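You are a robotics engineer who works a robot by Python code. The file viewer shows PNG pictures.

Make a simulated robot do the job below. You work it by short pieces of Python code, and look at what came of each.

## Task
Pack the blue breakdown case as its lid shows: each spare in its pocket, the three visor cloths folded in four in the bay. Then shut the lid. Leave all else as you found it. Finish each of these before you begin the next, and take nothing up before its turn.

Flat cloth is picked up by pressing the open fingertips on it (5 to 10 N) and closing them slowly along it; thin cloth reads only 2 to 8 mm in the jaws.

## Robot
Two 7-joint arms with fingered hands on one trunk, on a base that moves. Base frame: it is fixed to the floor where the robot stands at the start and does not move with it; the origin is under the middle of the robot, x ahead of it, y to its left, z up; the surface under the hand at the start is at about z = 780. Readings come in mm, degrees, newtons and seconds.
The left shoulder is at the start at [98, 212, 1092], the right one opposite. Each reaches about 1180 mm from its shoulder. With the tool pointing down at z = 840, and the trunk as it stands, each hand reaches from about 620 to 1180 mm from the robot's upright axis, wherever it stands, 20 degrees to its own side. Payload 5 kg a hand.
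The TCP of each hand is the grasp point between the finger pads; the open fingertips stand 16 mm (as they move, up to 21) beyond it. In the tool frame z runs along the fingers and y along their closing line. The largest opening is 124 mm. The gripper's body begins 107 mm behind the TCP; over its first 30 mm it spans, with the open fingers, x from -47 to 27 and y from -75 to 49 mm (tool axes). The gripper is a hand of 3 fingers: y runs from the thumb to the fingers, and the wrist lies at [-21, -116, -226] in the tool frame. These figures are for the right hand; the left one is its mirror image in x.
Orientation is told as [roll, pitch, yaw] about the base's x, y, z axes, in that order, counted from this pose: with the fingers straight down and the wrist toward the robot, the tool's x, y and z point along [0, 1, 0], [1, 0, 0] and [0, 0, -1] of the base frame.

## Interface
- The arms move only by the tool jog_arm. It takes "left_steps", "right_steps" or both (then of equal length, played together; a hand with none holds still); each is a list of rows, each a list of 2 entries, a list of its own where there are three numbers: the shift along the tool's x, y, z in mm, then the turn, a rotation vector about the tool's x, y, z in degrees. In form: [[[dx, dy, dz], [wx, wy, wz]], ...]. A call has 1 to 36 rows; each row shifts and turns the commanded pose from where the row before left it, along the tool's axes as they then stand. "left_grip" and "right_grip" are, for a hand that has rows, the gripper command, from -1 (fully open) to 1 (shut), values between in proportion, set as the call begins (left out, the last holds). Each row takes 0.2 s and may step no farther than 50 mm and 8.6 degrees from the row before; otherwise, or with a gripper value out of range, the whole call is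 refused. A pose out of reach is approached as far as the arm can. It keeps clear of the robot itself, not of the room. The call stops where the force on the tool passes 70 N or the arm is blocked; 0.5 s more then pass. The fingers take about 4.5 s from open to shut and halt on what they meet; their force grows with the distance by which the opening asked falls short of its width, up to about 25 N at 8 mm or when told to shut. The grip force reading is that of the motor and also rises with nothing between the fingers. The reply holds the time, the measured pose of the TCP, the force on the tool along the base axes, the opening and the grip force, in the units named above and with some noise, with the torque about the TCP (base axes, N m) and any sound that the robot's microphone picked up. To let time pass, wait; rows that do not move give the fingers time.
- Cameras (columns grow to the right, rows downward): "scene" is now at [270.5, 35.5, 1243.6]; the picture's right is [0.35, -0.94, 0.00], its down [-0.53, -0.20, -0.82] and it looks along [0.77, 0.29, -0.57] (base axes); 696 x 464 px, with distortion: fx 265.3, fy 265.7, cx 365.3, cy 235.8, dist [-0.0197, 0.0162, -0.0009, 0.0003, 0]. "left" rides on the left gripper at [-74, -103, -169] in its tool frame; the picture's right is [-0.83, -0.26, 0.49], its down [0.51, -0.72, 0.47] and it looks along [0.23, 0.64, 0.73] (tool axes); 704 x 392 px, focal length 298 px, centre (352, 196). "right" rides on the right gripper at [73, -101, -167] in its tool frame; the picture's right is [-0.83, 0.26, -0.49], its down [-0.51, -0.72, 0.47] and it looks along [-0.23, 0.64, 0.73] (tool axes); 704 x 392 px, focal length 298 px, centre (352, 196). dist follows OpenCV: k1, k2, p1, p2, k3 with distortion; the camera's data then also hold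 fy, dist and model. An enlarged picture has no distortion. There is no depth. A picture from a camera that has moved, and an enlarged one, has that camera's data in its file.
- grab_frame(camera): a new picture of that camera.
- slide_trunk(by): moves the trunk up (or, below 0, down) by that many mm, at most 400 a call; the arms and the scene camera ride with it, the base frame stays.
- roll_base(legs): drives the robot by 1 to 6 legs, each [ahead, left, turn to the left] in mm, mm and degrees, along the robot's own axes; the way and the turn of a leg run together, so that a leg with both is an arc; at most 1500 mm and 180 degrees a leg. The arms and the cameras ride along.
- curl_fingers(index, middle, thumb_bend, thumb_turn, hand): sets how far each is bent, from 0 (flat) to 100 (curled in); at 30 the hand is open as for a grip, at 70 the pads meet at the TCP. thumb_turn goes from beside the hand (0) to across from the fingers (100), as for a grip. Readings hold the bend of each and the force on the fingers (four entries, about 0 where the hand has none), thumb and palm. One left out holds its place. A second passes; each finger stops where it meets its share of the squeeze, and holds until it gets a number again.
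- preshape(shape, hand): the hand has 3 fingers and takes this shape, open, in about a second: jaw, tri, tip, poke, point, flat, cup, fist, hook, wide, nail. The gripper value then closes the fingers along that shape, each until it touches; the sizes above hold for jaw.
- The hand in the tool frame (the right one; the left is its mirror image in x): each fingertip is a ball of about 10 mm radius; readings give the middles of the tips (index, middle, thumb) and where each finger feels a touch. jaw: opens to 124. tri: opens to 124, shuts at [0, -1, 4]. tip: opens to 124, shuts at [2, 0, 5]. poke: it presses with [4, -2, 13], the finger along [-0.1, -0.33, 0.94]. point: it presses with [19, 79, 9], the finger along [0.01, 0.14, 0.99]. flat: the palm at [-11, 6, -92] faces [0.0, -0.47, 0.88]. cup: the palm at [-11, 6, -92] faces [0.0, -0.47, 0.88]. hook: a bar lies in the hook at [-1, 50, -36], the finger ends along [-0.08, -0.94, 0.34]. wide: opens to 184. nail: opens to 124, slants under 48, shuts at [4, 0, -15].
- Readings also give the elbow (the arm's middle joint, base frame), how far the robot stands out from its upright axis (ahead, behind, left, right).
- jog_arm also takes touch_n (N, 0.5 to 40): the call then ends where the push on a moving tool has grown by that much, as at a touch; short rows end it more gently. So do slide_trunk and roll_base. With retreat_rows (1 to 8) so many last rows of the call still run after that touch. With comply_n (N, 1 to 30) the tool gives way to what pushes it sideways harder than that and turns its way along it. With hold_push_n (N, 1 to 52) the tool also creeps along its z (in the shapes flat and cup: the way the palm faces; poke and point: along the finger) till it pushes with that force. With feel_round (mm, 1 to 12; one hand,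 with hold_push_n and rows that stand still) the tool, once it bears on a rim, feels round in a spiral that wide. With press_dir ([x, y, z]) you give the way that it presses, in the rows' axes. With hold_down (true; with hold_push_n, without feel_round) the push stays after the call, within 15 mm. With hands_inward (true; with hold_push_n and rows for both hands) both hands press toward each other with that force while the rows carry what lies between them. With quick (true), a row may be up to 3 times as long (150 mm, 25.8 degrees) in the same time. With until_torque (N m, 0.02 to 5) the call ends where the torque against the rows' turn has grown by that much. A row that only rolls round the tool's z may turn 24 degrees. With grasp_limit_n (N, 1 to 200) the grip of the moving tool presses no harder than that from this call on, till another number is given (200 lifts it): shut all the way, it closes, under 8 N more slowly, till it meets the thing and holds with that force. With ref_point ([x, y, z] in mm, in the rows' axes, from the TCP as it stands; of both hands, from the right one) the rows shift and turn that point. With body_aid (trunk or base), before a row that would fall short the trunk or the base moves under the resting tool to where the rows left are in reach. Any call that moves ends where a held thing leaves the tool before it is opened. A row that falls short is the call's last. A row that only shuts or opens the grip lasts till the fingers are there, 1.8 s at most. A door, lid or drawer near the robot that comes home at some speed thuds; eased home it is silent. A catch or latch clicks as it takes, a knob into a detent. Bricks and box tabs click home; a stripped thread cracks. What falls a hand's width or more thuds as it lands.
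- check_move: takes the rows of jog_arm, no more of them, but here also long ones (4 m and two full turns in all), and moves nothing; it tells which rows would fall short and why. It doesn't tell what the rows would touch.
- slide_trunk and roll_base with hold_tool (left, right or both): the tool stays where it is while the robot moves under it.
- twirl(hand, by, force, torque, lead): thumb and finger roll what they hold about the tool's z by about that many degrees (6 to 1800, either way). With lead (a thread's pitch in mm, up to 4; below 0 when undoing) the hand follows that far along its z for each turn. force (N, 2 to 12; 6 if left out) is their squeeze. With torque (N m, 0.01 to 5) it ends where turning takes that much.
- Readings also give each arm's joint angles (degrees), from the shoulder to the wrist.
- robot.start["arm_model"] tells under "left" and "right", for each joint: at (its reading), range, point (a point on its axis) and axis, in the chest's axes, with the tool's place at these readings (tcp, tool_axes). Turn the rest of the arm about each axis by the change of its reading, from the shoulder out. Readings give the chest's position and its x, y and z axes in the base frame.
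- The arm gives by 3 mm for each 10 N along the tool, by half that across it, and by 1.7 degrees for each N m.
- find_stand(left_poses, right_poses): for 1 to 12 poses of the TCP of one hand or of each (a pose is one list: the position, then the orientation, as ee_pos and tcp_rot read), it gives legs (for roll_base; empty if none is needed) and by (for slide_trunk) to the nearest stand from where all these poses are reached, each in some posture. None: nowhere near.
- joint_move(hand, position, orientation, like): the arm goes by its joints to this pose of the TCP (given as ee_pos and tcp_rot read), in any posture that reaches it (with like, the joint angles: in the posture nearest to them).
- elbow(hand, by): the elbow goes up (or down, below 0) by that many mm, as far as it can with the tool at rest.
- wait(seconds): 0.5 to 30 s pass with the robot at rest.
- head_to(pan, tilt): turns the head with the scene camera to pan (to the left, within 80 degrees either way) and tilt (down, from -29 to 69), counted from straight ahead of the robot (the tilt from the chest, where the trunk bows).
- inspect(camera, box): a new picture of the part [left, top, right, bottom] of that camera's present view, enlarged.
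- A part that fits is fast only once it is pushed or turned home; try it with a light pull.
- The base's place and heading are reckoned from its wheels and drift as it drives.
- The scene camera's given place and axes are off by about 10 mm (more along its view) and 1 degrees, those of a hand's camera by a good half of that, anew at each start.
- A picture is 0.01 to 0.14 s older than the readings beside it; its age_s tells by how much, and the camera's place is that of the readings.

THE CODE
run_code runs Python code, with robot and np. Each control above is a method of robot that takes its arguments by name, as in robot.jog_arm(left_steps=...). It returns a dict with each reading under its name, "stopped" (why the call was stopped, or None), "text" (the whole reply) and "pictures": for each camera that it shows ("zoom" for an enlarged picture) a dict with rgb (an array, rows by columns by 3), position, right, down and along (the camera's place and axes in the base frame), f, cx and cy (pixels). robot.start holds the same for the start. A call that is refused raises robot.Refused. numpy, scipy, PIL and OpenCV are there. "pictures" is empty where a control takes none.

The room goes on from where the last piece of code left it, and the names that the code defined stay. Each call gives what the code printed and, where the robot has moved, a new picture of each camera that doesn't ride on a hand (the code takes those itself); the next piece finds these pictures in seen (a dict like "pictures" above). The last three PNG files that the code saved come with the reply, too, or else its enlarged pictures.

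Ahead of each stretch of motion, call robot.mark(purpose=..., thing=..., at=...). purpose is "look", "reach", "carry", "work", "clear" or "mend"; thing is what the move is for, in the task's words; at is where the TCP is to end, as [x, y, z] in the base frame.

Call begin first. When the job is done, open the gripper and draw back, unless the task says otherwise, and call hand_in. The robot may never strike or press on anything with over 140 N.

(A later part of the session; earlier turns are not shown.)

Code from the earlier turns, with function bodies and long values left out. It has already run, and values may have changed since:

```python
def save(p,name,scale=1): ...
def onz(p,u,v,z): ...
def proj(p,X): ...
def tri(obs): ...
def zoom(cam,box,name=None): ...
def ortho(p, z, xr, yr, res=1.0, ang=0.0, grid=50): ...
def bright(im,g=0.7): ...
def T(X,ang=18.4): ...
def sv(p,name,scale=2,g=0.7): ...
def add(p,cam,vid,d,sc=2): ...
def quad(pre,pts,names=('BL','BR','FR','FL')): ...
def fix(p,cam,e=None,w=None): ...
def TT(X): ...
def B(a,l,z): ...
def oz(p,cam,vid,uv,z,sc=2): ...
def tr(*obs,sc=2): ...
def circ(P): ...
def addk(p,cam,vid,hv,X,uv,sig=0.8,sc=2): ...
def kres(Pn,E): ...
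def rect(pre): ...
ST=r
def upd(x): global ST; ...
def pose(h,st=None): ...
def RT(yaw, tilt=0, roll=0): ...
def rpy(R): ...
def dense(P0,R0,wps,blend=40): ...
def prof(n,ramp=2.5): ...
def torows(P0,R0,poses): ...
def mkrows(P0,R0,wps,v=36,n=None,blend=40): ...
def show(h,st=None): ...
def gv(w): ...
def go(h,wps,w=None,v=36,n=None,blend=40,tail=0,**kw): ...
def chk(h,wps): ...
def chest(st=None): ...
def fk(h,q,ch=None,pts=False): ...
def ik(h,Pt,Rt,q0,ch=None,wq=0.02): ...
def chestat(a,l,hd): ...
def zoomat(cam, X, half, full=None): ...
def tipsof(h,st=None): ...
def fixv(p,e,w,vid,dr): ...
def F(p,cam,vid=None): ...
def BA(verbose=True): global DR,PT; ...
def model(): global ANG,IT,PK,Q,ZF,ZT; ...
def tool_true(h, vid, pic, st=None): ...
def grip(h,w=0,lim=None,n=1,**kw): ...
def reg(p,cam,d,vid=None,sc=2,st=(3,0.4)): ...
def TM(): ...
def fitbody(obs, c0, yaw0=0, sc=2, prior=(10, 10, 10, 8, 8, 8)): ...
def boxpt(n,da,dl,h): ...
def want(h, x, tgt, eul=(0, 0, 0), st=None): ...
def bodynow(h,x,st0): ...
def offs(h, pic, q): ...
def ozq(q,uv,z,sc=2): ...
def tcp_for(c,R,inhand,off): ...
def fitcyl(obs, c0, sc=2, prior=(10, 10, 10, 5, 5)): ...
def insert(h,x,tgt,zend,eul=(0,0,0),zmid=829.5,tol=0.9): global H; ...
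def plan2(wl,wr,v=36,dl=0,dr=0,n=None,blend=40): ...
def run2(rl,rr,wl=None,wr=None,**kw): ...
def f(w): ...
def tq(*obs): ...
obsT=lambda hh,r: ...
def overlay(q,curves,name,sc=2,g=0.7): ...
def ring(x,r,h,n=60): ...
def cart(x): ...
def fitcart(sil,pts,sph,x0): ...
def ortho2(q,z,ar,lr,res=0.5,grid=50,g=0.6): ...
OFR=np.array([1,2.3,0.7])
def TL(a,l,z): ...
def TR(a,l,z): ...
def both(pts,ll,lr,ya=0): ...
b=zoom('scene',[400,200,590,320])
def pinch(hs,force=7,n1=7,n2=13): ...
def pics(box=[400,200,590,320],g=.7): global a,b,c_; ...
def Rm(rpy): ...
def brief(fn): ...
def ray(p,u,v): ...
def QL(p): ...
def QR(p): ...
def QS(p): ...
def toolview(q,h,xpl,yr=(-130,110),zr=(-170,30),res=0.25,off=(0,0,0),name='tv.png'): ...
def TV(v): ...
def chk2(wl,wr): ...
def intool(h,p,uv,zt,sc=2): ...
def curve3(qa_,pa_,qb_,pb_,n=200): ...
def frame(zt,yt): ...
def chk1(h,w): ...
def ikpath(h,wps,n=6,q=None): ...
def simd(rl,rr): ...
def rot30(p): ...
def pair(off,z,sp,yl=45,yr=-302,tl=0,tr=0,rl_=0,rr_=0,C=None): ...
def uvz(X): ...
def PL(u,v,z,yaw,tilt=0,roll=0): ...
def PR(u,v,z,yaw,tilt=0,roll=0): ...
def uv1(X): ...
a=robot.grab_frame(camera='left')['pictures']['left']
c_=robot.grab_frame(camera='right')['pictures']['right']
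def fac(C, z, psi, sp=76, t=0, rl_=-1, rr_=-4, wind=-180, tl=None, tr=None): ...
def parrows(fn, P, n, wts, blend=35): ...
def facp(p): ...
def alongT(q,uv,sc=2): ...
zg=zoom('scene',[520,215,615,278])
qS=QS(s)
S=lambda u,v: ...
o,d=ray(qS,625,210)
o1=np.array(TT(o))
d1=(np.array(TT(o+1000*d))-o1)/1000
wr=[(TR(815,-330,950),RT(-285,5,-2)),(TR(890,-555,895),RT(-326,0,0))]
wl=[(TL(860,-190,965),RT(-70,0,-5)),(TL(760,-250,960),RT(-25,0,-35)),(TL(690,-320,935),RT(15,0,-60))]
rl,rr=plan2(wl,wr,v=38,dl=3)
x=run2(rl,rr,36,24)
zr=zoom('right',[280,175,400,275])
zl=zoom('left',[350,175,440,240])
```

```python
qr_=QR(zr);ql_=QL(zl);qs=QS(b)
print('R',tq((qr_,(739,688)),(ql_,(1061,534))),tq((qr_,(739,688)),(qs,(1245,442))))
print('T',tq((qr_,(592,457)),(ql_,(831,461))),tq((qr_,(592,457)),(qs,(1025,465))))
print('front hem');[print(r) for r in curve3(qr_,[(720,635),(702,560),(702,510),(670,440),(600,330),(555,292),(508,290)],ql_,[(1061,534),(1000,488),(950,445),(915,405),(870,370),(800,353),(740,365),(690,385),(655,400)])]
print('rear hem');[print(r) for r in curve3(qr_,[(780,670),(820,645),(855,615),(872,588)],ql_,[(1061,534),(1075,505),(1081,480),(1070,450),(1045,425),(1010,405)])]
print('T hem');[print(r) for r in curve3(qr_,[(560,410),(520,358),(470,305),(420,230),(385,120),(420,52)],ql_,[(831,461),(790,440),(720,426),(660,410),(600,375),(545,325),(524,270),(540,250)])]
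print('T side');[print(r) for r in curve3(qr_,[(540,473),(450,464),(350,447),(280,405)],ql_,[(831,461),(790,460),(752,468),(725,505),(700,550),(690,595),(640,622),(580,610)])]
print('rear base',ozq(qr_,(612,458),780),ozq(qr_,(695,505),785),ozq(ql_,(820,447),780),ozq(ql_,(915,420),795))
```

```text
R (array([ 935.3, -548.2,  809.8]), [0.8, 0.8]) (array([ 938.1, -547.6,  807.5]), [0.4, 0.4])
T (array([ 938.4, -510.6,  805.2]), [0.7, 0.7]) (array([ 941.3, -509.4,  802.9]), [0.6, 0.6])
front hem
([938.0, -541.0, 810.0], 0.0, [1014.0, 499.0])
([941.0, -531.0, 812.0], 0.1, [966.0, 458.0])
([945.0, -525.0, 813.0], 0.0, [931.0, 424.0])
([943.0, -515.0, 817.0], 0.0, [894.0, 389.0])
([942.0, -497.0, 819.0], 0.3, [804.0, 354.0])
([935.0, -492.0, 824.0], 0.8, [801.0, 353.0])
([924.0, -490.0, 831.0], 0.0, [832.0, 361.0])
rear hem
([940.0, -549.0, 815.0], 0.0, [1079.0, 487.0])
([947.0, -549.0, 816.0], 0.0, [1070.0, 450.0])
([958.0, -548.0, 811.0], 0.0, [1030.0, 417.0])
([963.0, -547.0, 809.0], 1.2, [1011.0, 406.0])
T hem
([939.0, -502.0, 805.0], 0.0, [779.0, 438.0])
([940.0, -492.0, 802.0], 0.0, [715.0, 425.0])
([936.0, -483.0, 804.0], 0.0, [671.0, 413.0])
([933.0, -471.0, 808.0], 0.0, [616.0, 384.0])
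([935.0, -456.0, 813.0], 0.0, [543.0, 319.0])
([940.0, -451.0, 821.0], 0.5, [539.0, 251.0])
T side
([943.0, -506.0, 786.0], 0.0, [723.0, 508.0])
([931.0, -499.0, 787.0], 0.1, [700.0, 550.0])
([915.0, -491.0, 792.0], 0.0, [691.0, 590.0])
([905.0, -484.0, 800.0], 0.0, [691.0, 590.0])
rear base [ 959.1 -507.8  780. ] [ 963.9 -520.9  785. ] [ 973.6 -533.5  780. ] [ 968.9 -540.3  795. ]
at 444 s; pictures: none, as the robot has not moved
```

```python
for yw in (-335,-330,-322):
    Rg=RT(yw,45,0);hv=np.array([np.cos(np.radians(yw)),np.sin(np.radians(yw)),0])
    Pg=np.array([951.2,-540.7,815.5])
    wr=[(TR(*(Pg-45*hv+[0,0,22])),RT(yw,40,0)),(TR(*(Pg-32*hv+[0,0,2])),Rg),(TR(*Pg),Rg)]
    print(yw,chk1('right',wr));ikpath('right',wr+[(TR(900,-540,950),RT(yw,35,0)),(TR(760,-510,1150),RT(-320,20,0))])
```

```text
-335 every row is in reach
   [ 98.  60. -68.  80. -50.  14. 125.] 0.0
   [ 87.  55. -54.  78. -45.  15. 112.] 0.0
   [ 90.  51. -56.  73. -46.  16. 112.] 0.0
   [126.  63. -93.  86. -66.  16. 156.] 0.0
   [146.  66. -89.  92. -62.  55. 159.] 0.0
-330 every row is in reach
   [ 97.  58. -65.  76. -41.  22. 114.] 0.0
   [ 89.  54. -55.  73. -36.  23. 103.] 0.0
   [ 91.  50. -56.  69. -37.  23. 103.] 0.0
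   [119.  62. -83.  83. -56.  23. 141.] 0.0
   [143.  66. -85.  92. -64.  56. 160.] 0.0
-322 every row is in reach
   [ 98.  55. -64.  67. -34.  35. 104.] 0.0
   [ 93.  52. -57.  65. -29.  36.  95.] 0.0
   [ 95.  48. -58.  61. -30.  36.  95.] 0.0
   [115.  59. -76.  77. -46.  34. 126.] 0.0
   [142.  66. -83.  92. -65.  57. 160.] 0.0
at 444 s; pictures: scene
```

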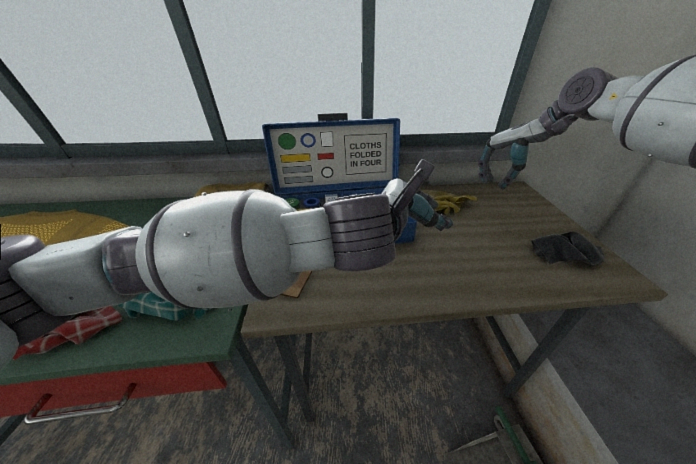

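```python
qa=QL(a);qg=QS(zg)
print('grey loop',tq((qg,(177,372)),(qa,(972,669))),'top',tq((qg,(800,238)),(qa,(1090,683))))
yw=-333;Rg=RT(yw,42,0);hv=np.array([np.cos(np.radians(yw)),np.sin(np.radians(yw)),0])
Pg=np.array([951.2,-540.5,816])
wr=[(TR(*(Pg-50*hv+[0,0,26])),RT(yw,34,0)),(TR(*(Pg-30*hv+[0,0,1.5])),Rg)]
print(chk1('right',wr))
robot.mark(purpose='reach',thing='yellow visor cloth, its raised corner',at=TR(*Pg).tolist())
x=go('right',wr,w=34,v=36,blend=20)
pics([420,175,500,228],.6);print(ST['right_joint angles'],TT(ST['right_elbow']))
```

```text
grey loop (array([ 743.1, -609.2,  800.4]), [0.0, 0.0]) top (array([ 745.8, -718.2,  816.7]), [2.7, 2.7])
every row is in reach
right t 446.1 T [ 923.4 -556.8  817.5] rpy [ -0.5 -41.8  27.3] w 33.5 gf 0.2 F [0.9, 0.2, -0.9] stop None chest z 1103.7
[93.5, 56.0, -61.9, 75.9, -42.4, 17.6, 112.9] [ 283.1 -731.4  948.9]
at 446 s; pictures: scene, a.png, c.png, b.png
```

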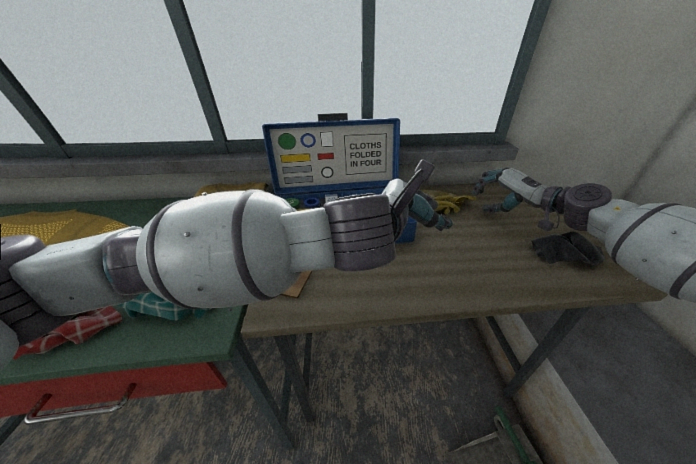

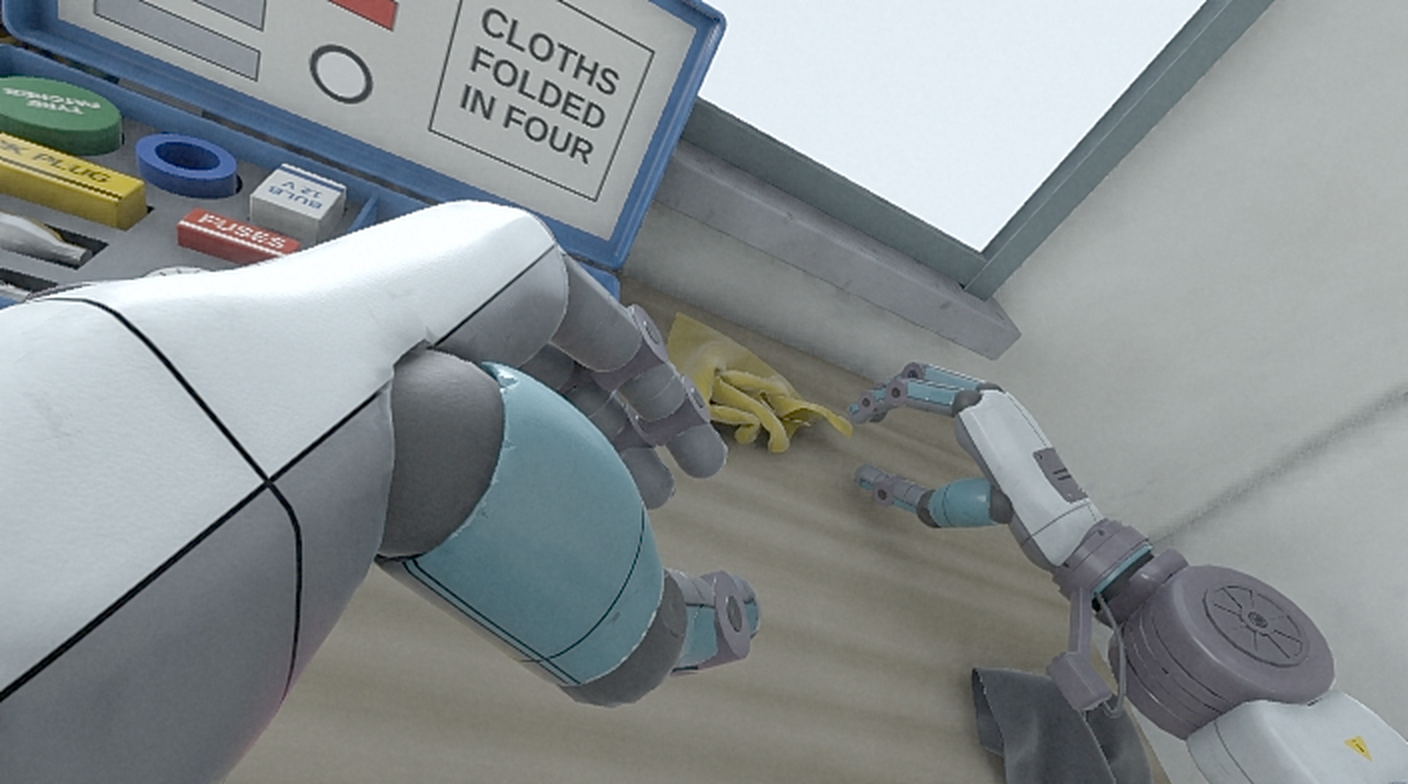

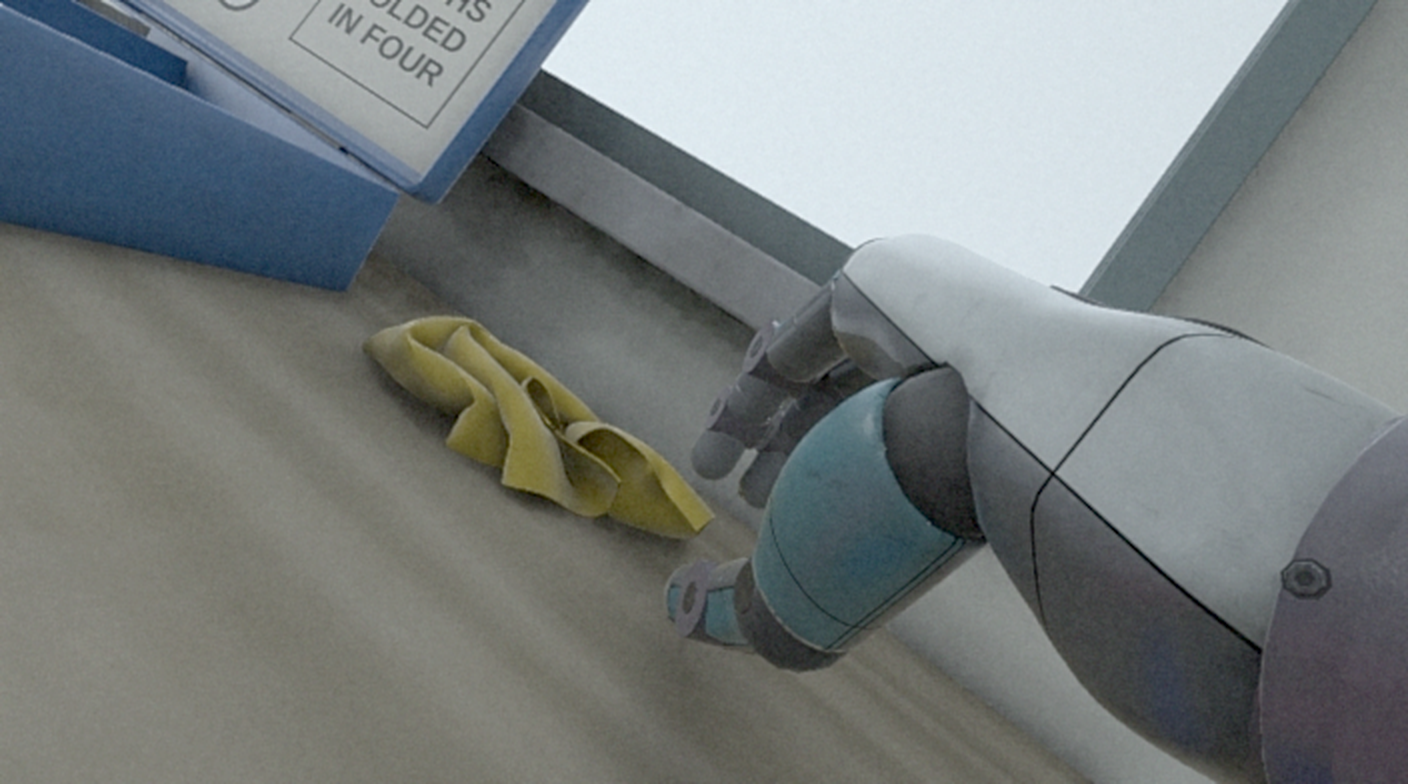

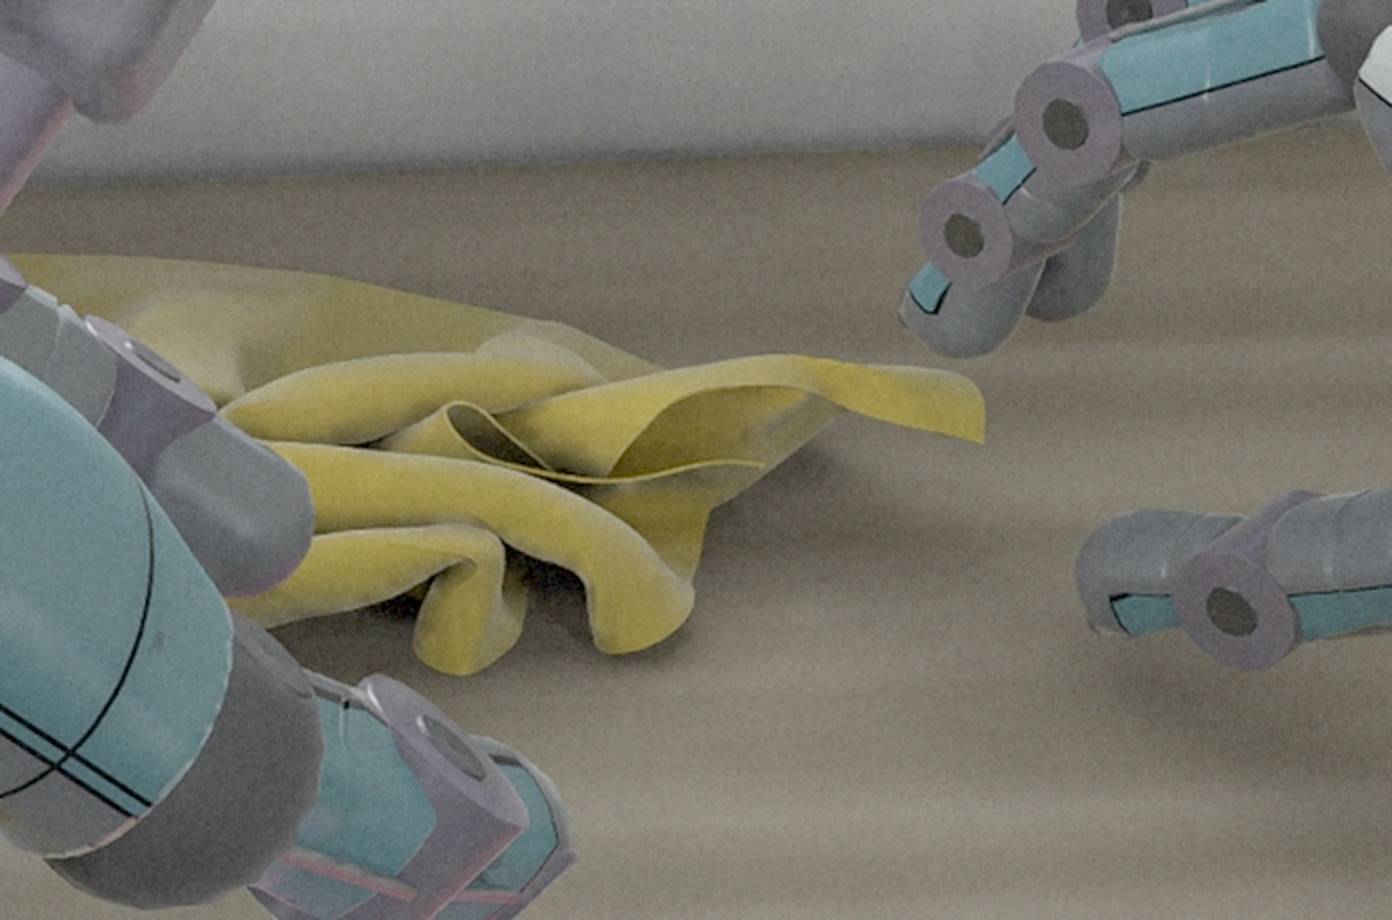

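```python
qs=QS(b);qc=QR(c_);qa=QL(a)
print('R',tq((qs,(985,443)),(qc,(697,533))),tq((qr_,(739,688)),(qc,(697,533))))
print('index',tq((qs,(965,305)),(qc,(716,455))),'thumb',tq((qs,(1125,570)),(qc,(688,597))))
P_,R_=pose('right');print([np.round(TT(P_+R_@np.array(t_))+OFR,1) for t_ in ST['right_fingertips']])
for t_ in ST['right_fingertips']: print(proj(qs,P_+B(*OFR)+R_@np.array(t_))*2,proj(qc,P_+B(*OFR)+R_@np.array(t_))*2)
```

```text
R (array([ 939.5, -548.1,  805.5]), [1.1, 1.1]) (array([ 940. , -547.7,  804.2]), [0.1, 0.1])
index (array([ 939.7, -536.9,  834.8]), [0.3, 0.3]) thumb (array([ 908.1, -561.8,  796.6]), [2.0, 2.0])
[array([ 941.3, -535.9,  832.3]), array([ 952.7, -557.9,  832.8]), array([ 908. , -563.2,  797.9])]
[[951.  315.3]] [[712.7 458.3]]
[[1043.5  275.8]] [[763.3 486.6]]
[[1131.6  575.1]] [[698.3 593.5]]
at 446 s; pictures: none, as the robot has not moved
```

```python
Pg=np.array([953.5,-540.3,811.8])
wr=[(TR(*(Pg-24*hv+[0,0,0])),Rg),(TR(*Pg),Rg)]
x=go('right',wr,n=6,blend=6)
if abs(ST['right_ft_force'][2])<4:
    robot.mark(purpose='work',thing='pinch the corner of the yellow visor cloth',at=TR(*Pg).tolist())
    z0=zoom('scene',[430,180,510,233]);sv(z0,'z.png',2,.6)
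    grip('right',0,200,n=8)
b=zoom('scene',[430,180,510,233]);sv(b,'b.png',2,.6)
c_=robot.grab_frame(camera='right')['pictures']['right'];sv(c_,'c.png',2,.6)
```

```text
right t 447.6 T [ 952.9 -542.1  810.1] rpy [  0.1 -42.1  26.9] w 33.5 gf 0.1 F [1.1, 0.3, -0.5] stop None chest z 1103.7
right t 451.2 T [ 952.6 -542.3  810.3] rpy [  0.1 -42.1  26.9] w 0.0 gf 25.0 F [1.0, 0.2, -0.6] stop None chest z 1103.7
  tips [[9.3, 4.3, 4.6], [-15.5, 0.6, 4.1], [0.9, -8.4, 3.4]] [0.0, 0.0, 0.0, 0.0, 0.0, 0.2]
at 452 s; pictures: scene, z.png, b.png, c.png
```

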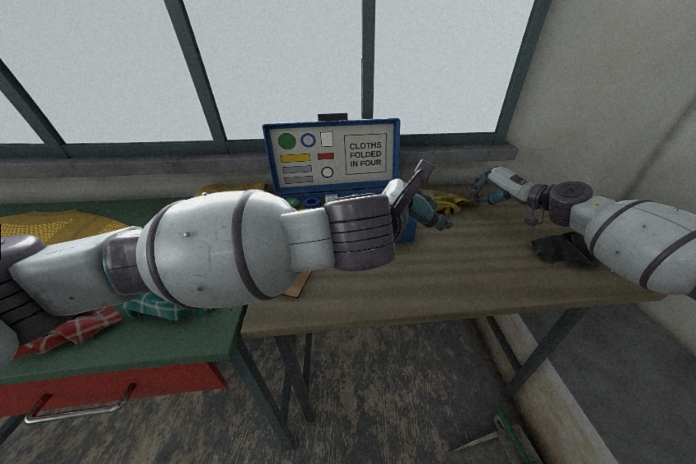

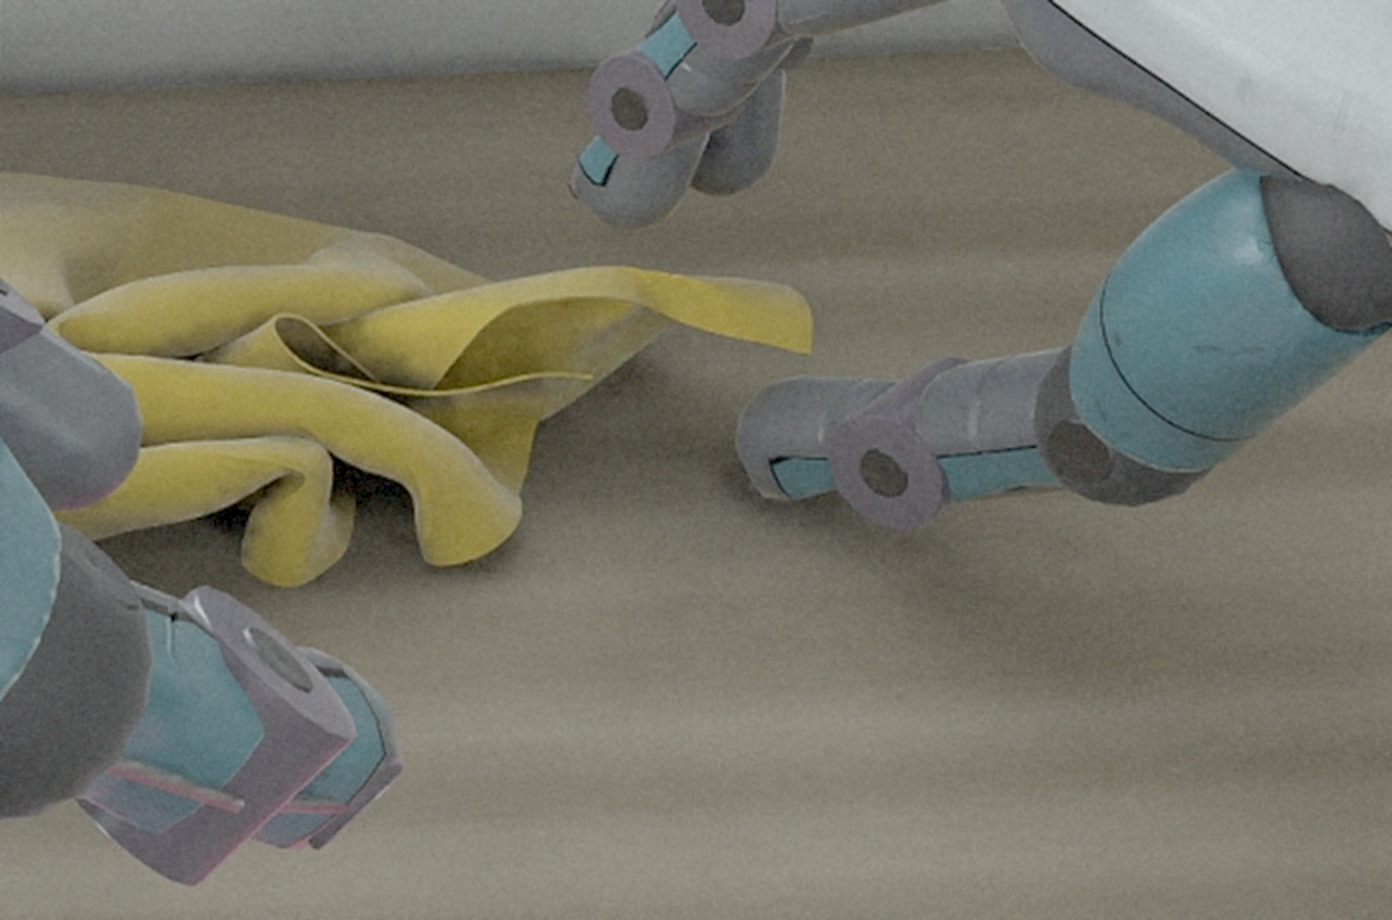

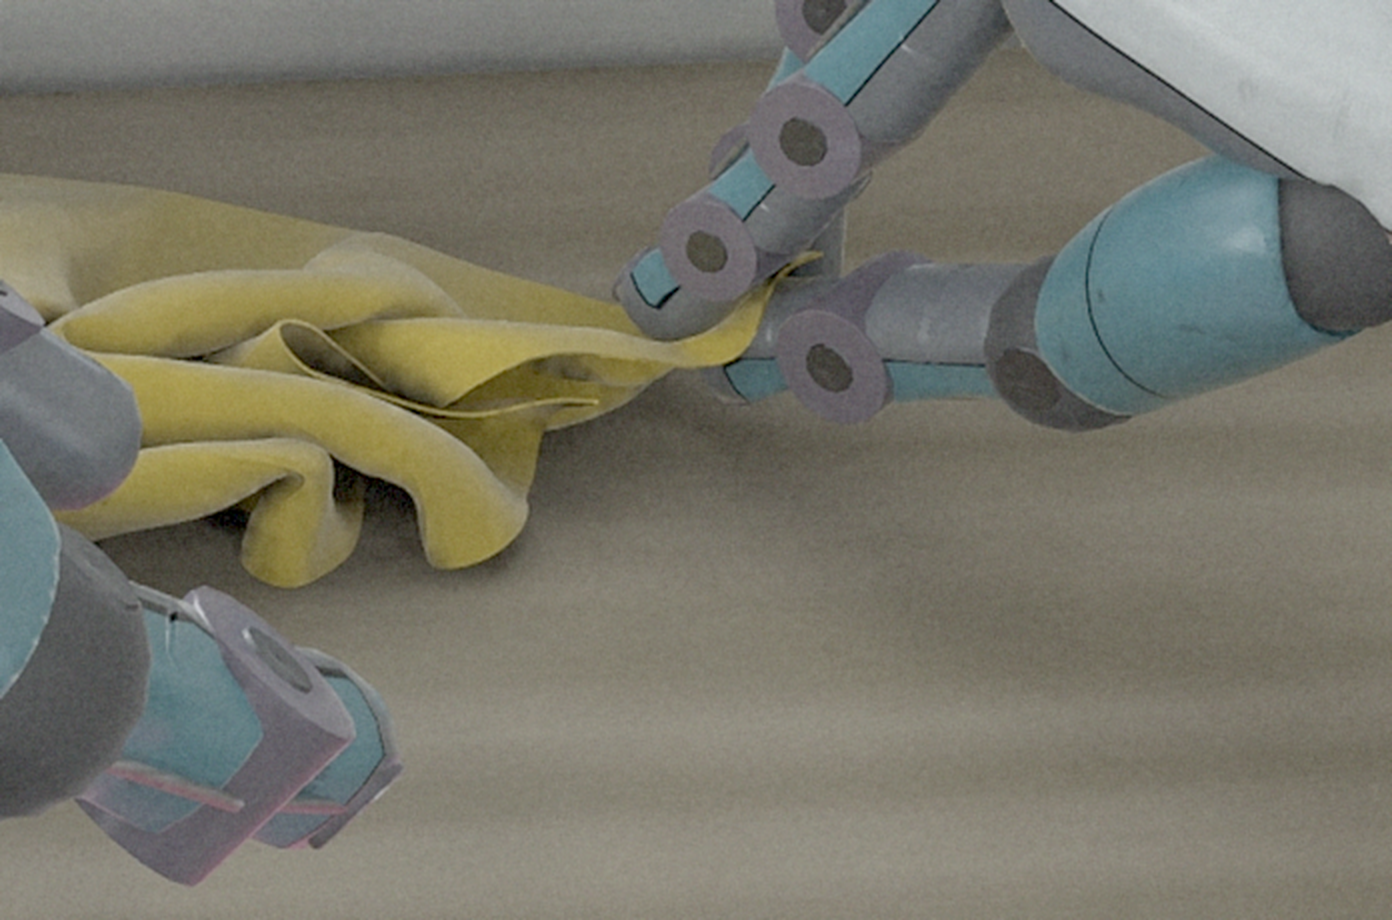

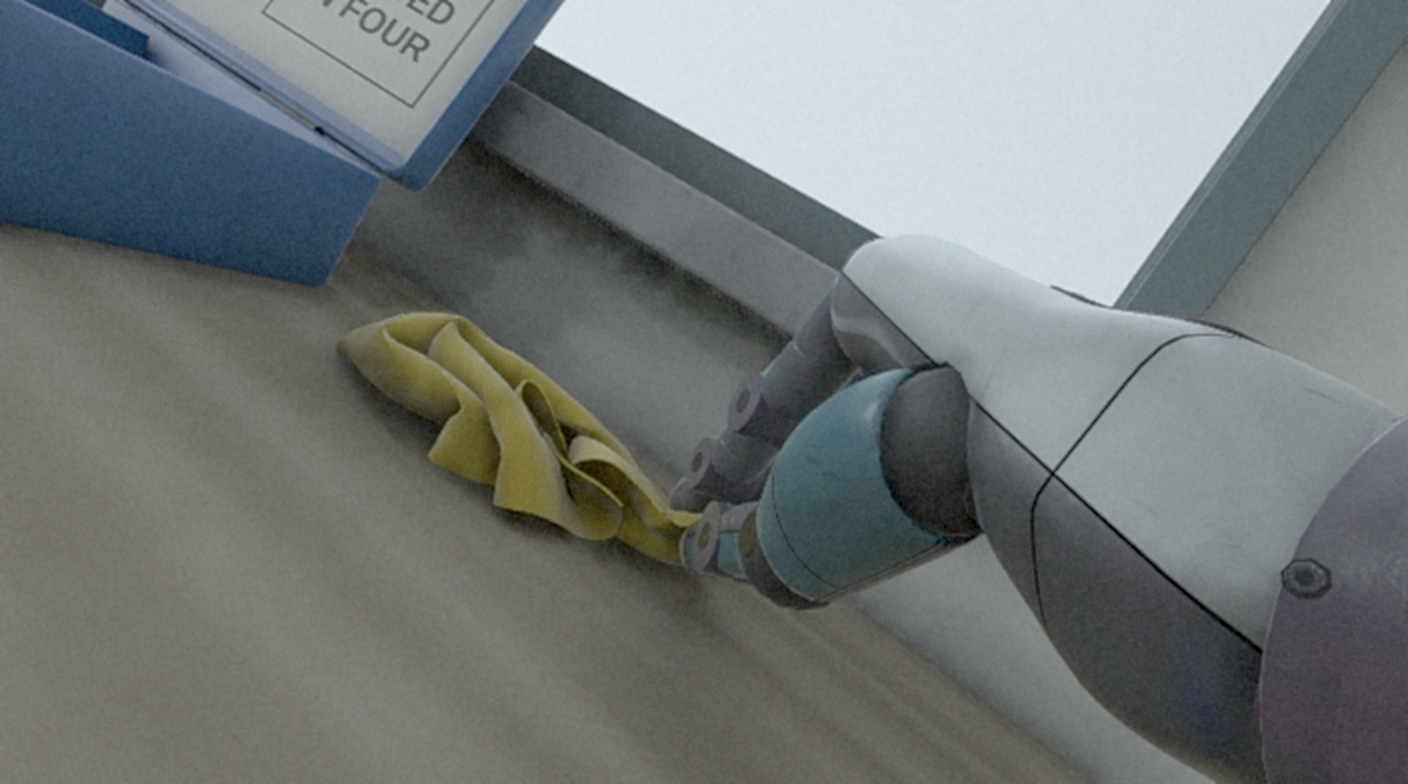

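```python
wr=[(TR(948,-543,870),RT(-333,38,0)),(TR(900,-535,1060),RT(-328,25,0)),(TR(790,-520,1165),RT(-322,20,0))]
print(chk1('right',wr))
robot.mark(purpose='carry',thing='yellow visor cloth, lifted by its corner to hang open',at=wr[-1][0].tolist())
x=go('right',wr,v=30,blend=60,tail=3)
pics([400,40,620,290],.7);print(ST['right_joint angles'])
```

```text
every row is in reach
right t 460.2 T [ 787.8 -522.1 1164.2] rpy [ -0.1 -20.3  37.8] w 0.0 gf 25.2 F [0.7, 0.4, -1.2] stop None chest z 1103.6
[149.9, 63.4, -93.4, 87.3, -61.1, 53.9, 158.7]
at 462 s; pictures: scene, a.png, c.png, b.png
```

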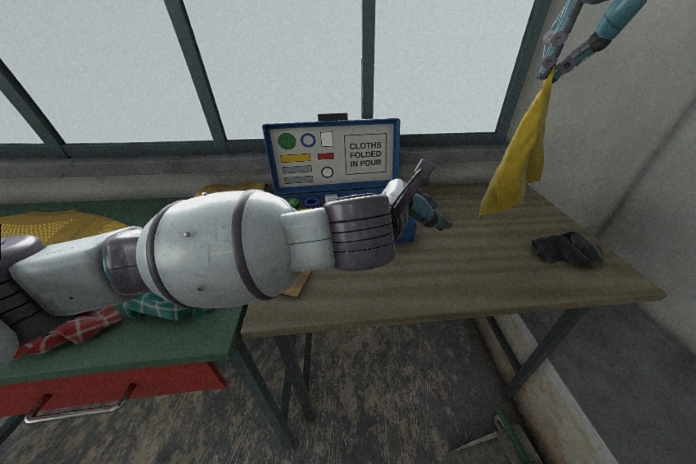

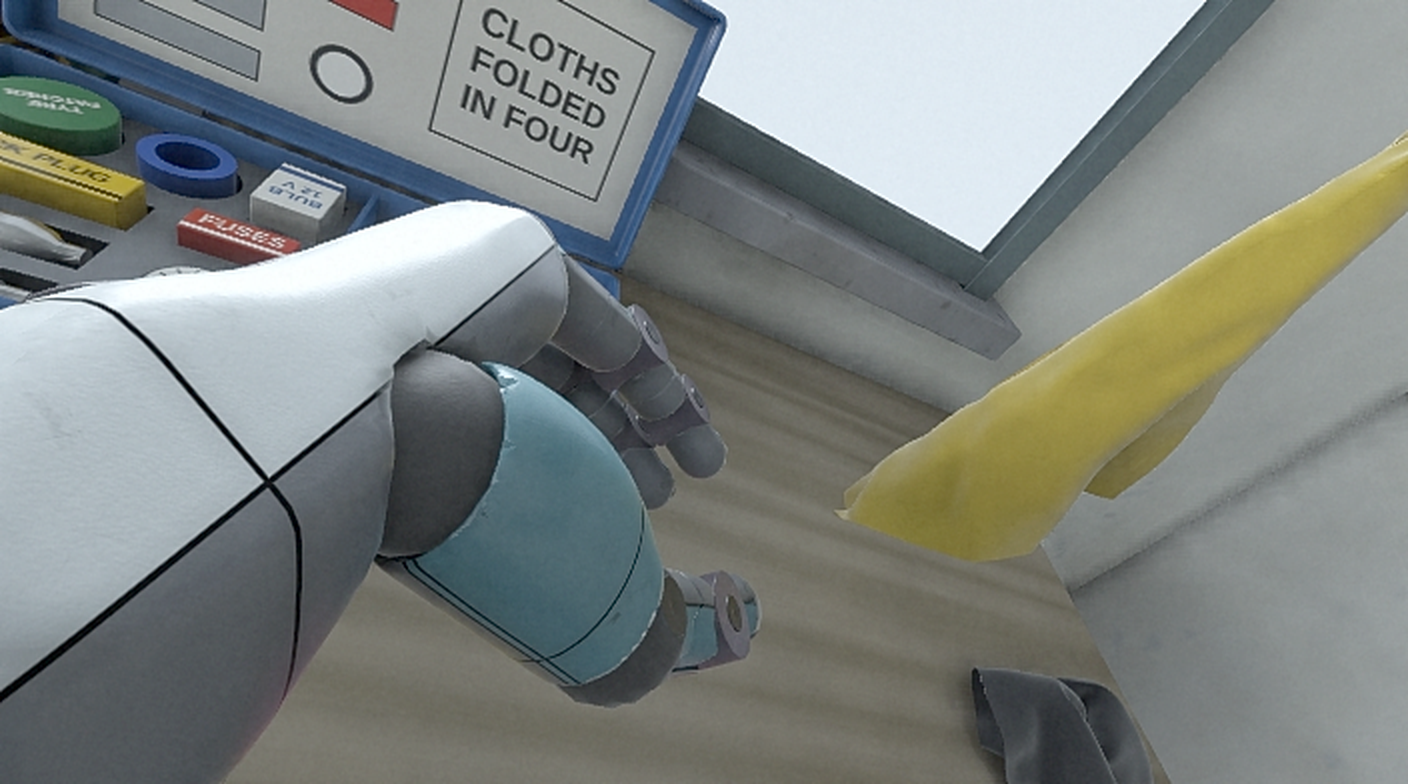

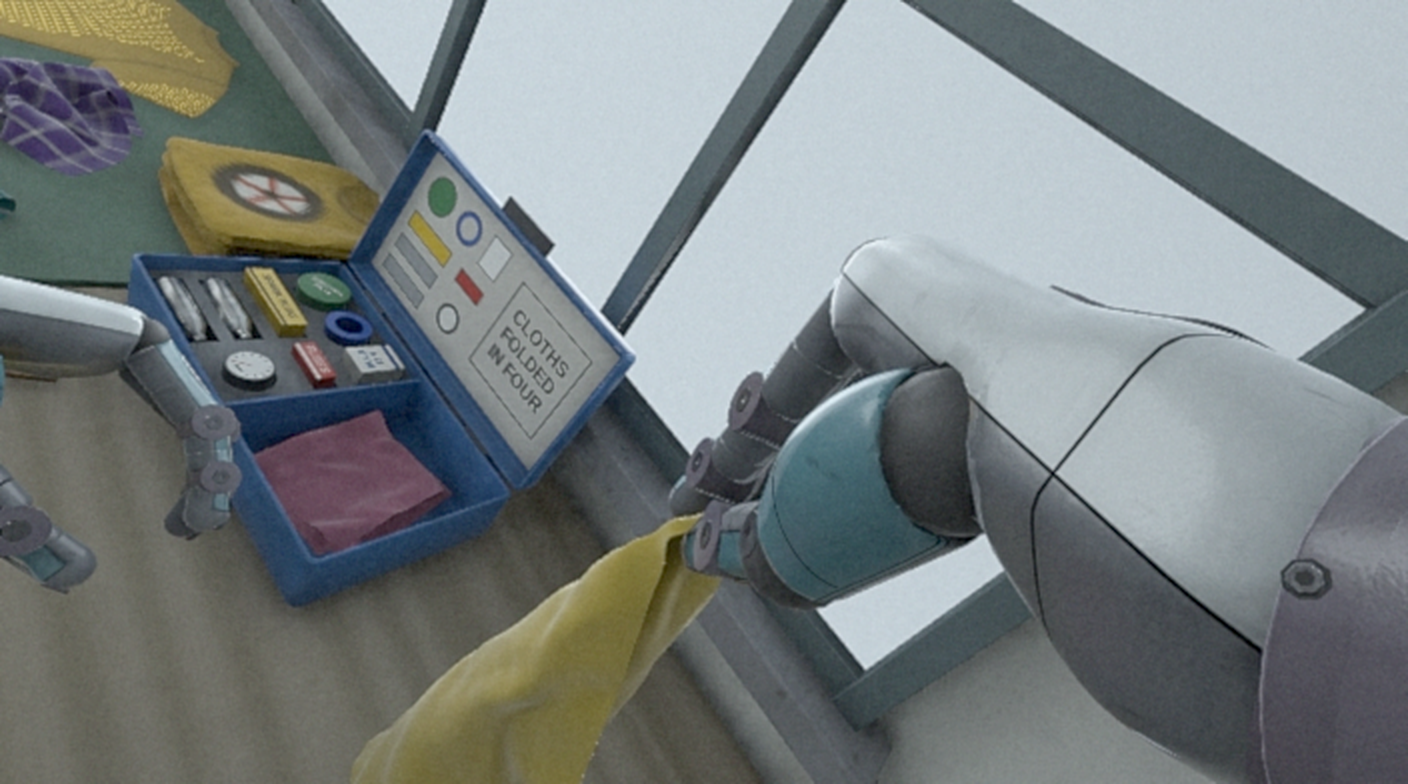

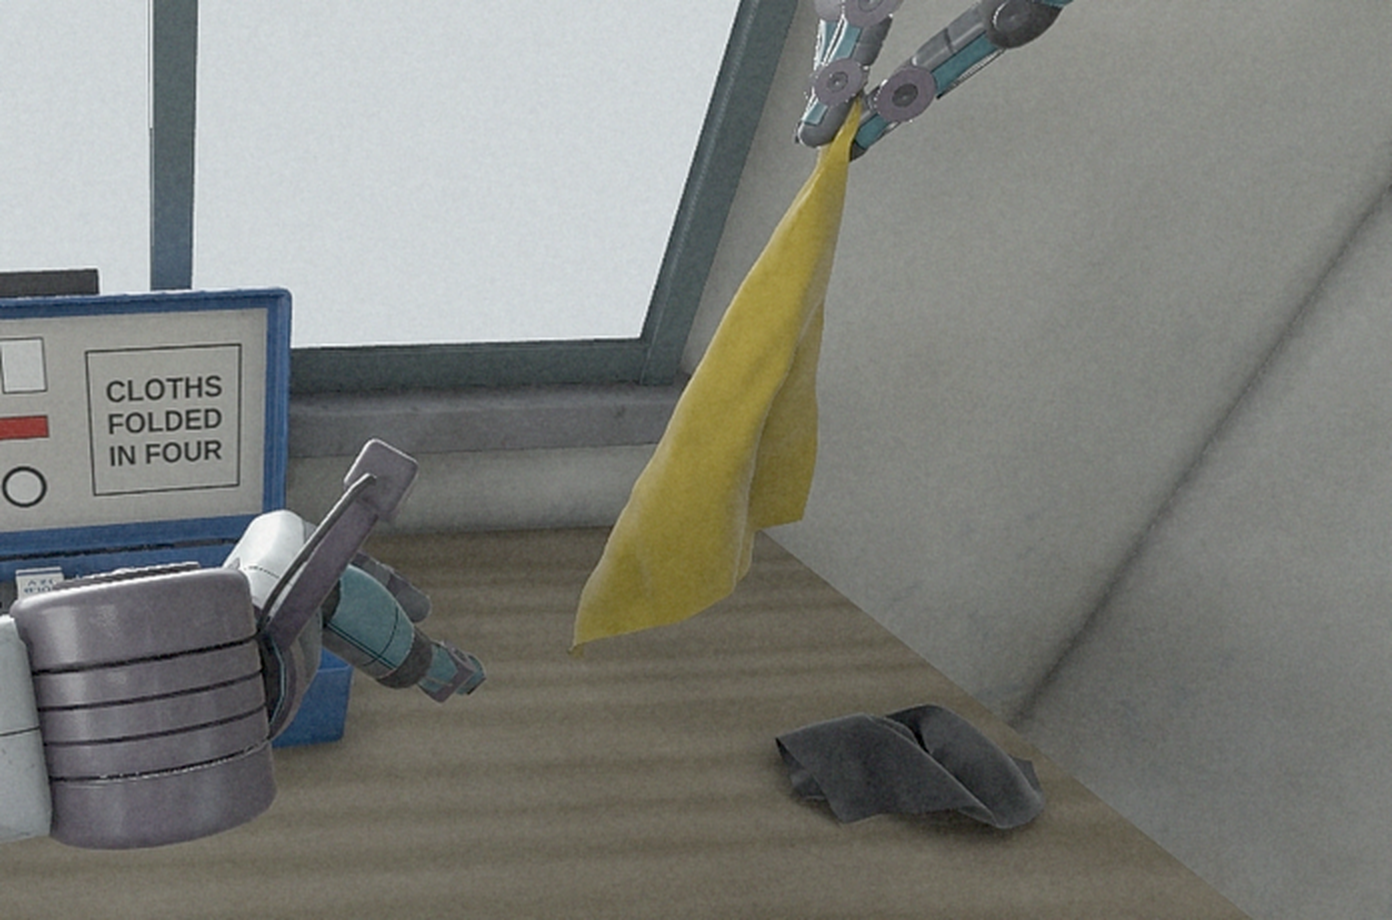

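```python
zs=zoom('scene',[455,140,575,220]);sv(zs,'b.png',2,.7)
zl=zoom('left',[410,150,650,290]);sv(zl,'a.png',2,.7)
zr=zoom('right',[150,250,400,392]);sv(zr,'c.png',2,.7)
```

```text
at 467 s; pictures: b.png, a.png, c.png
```

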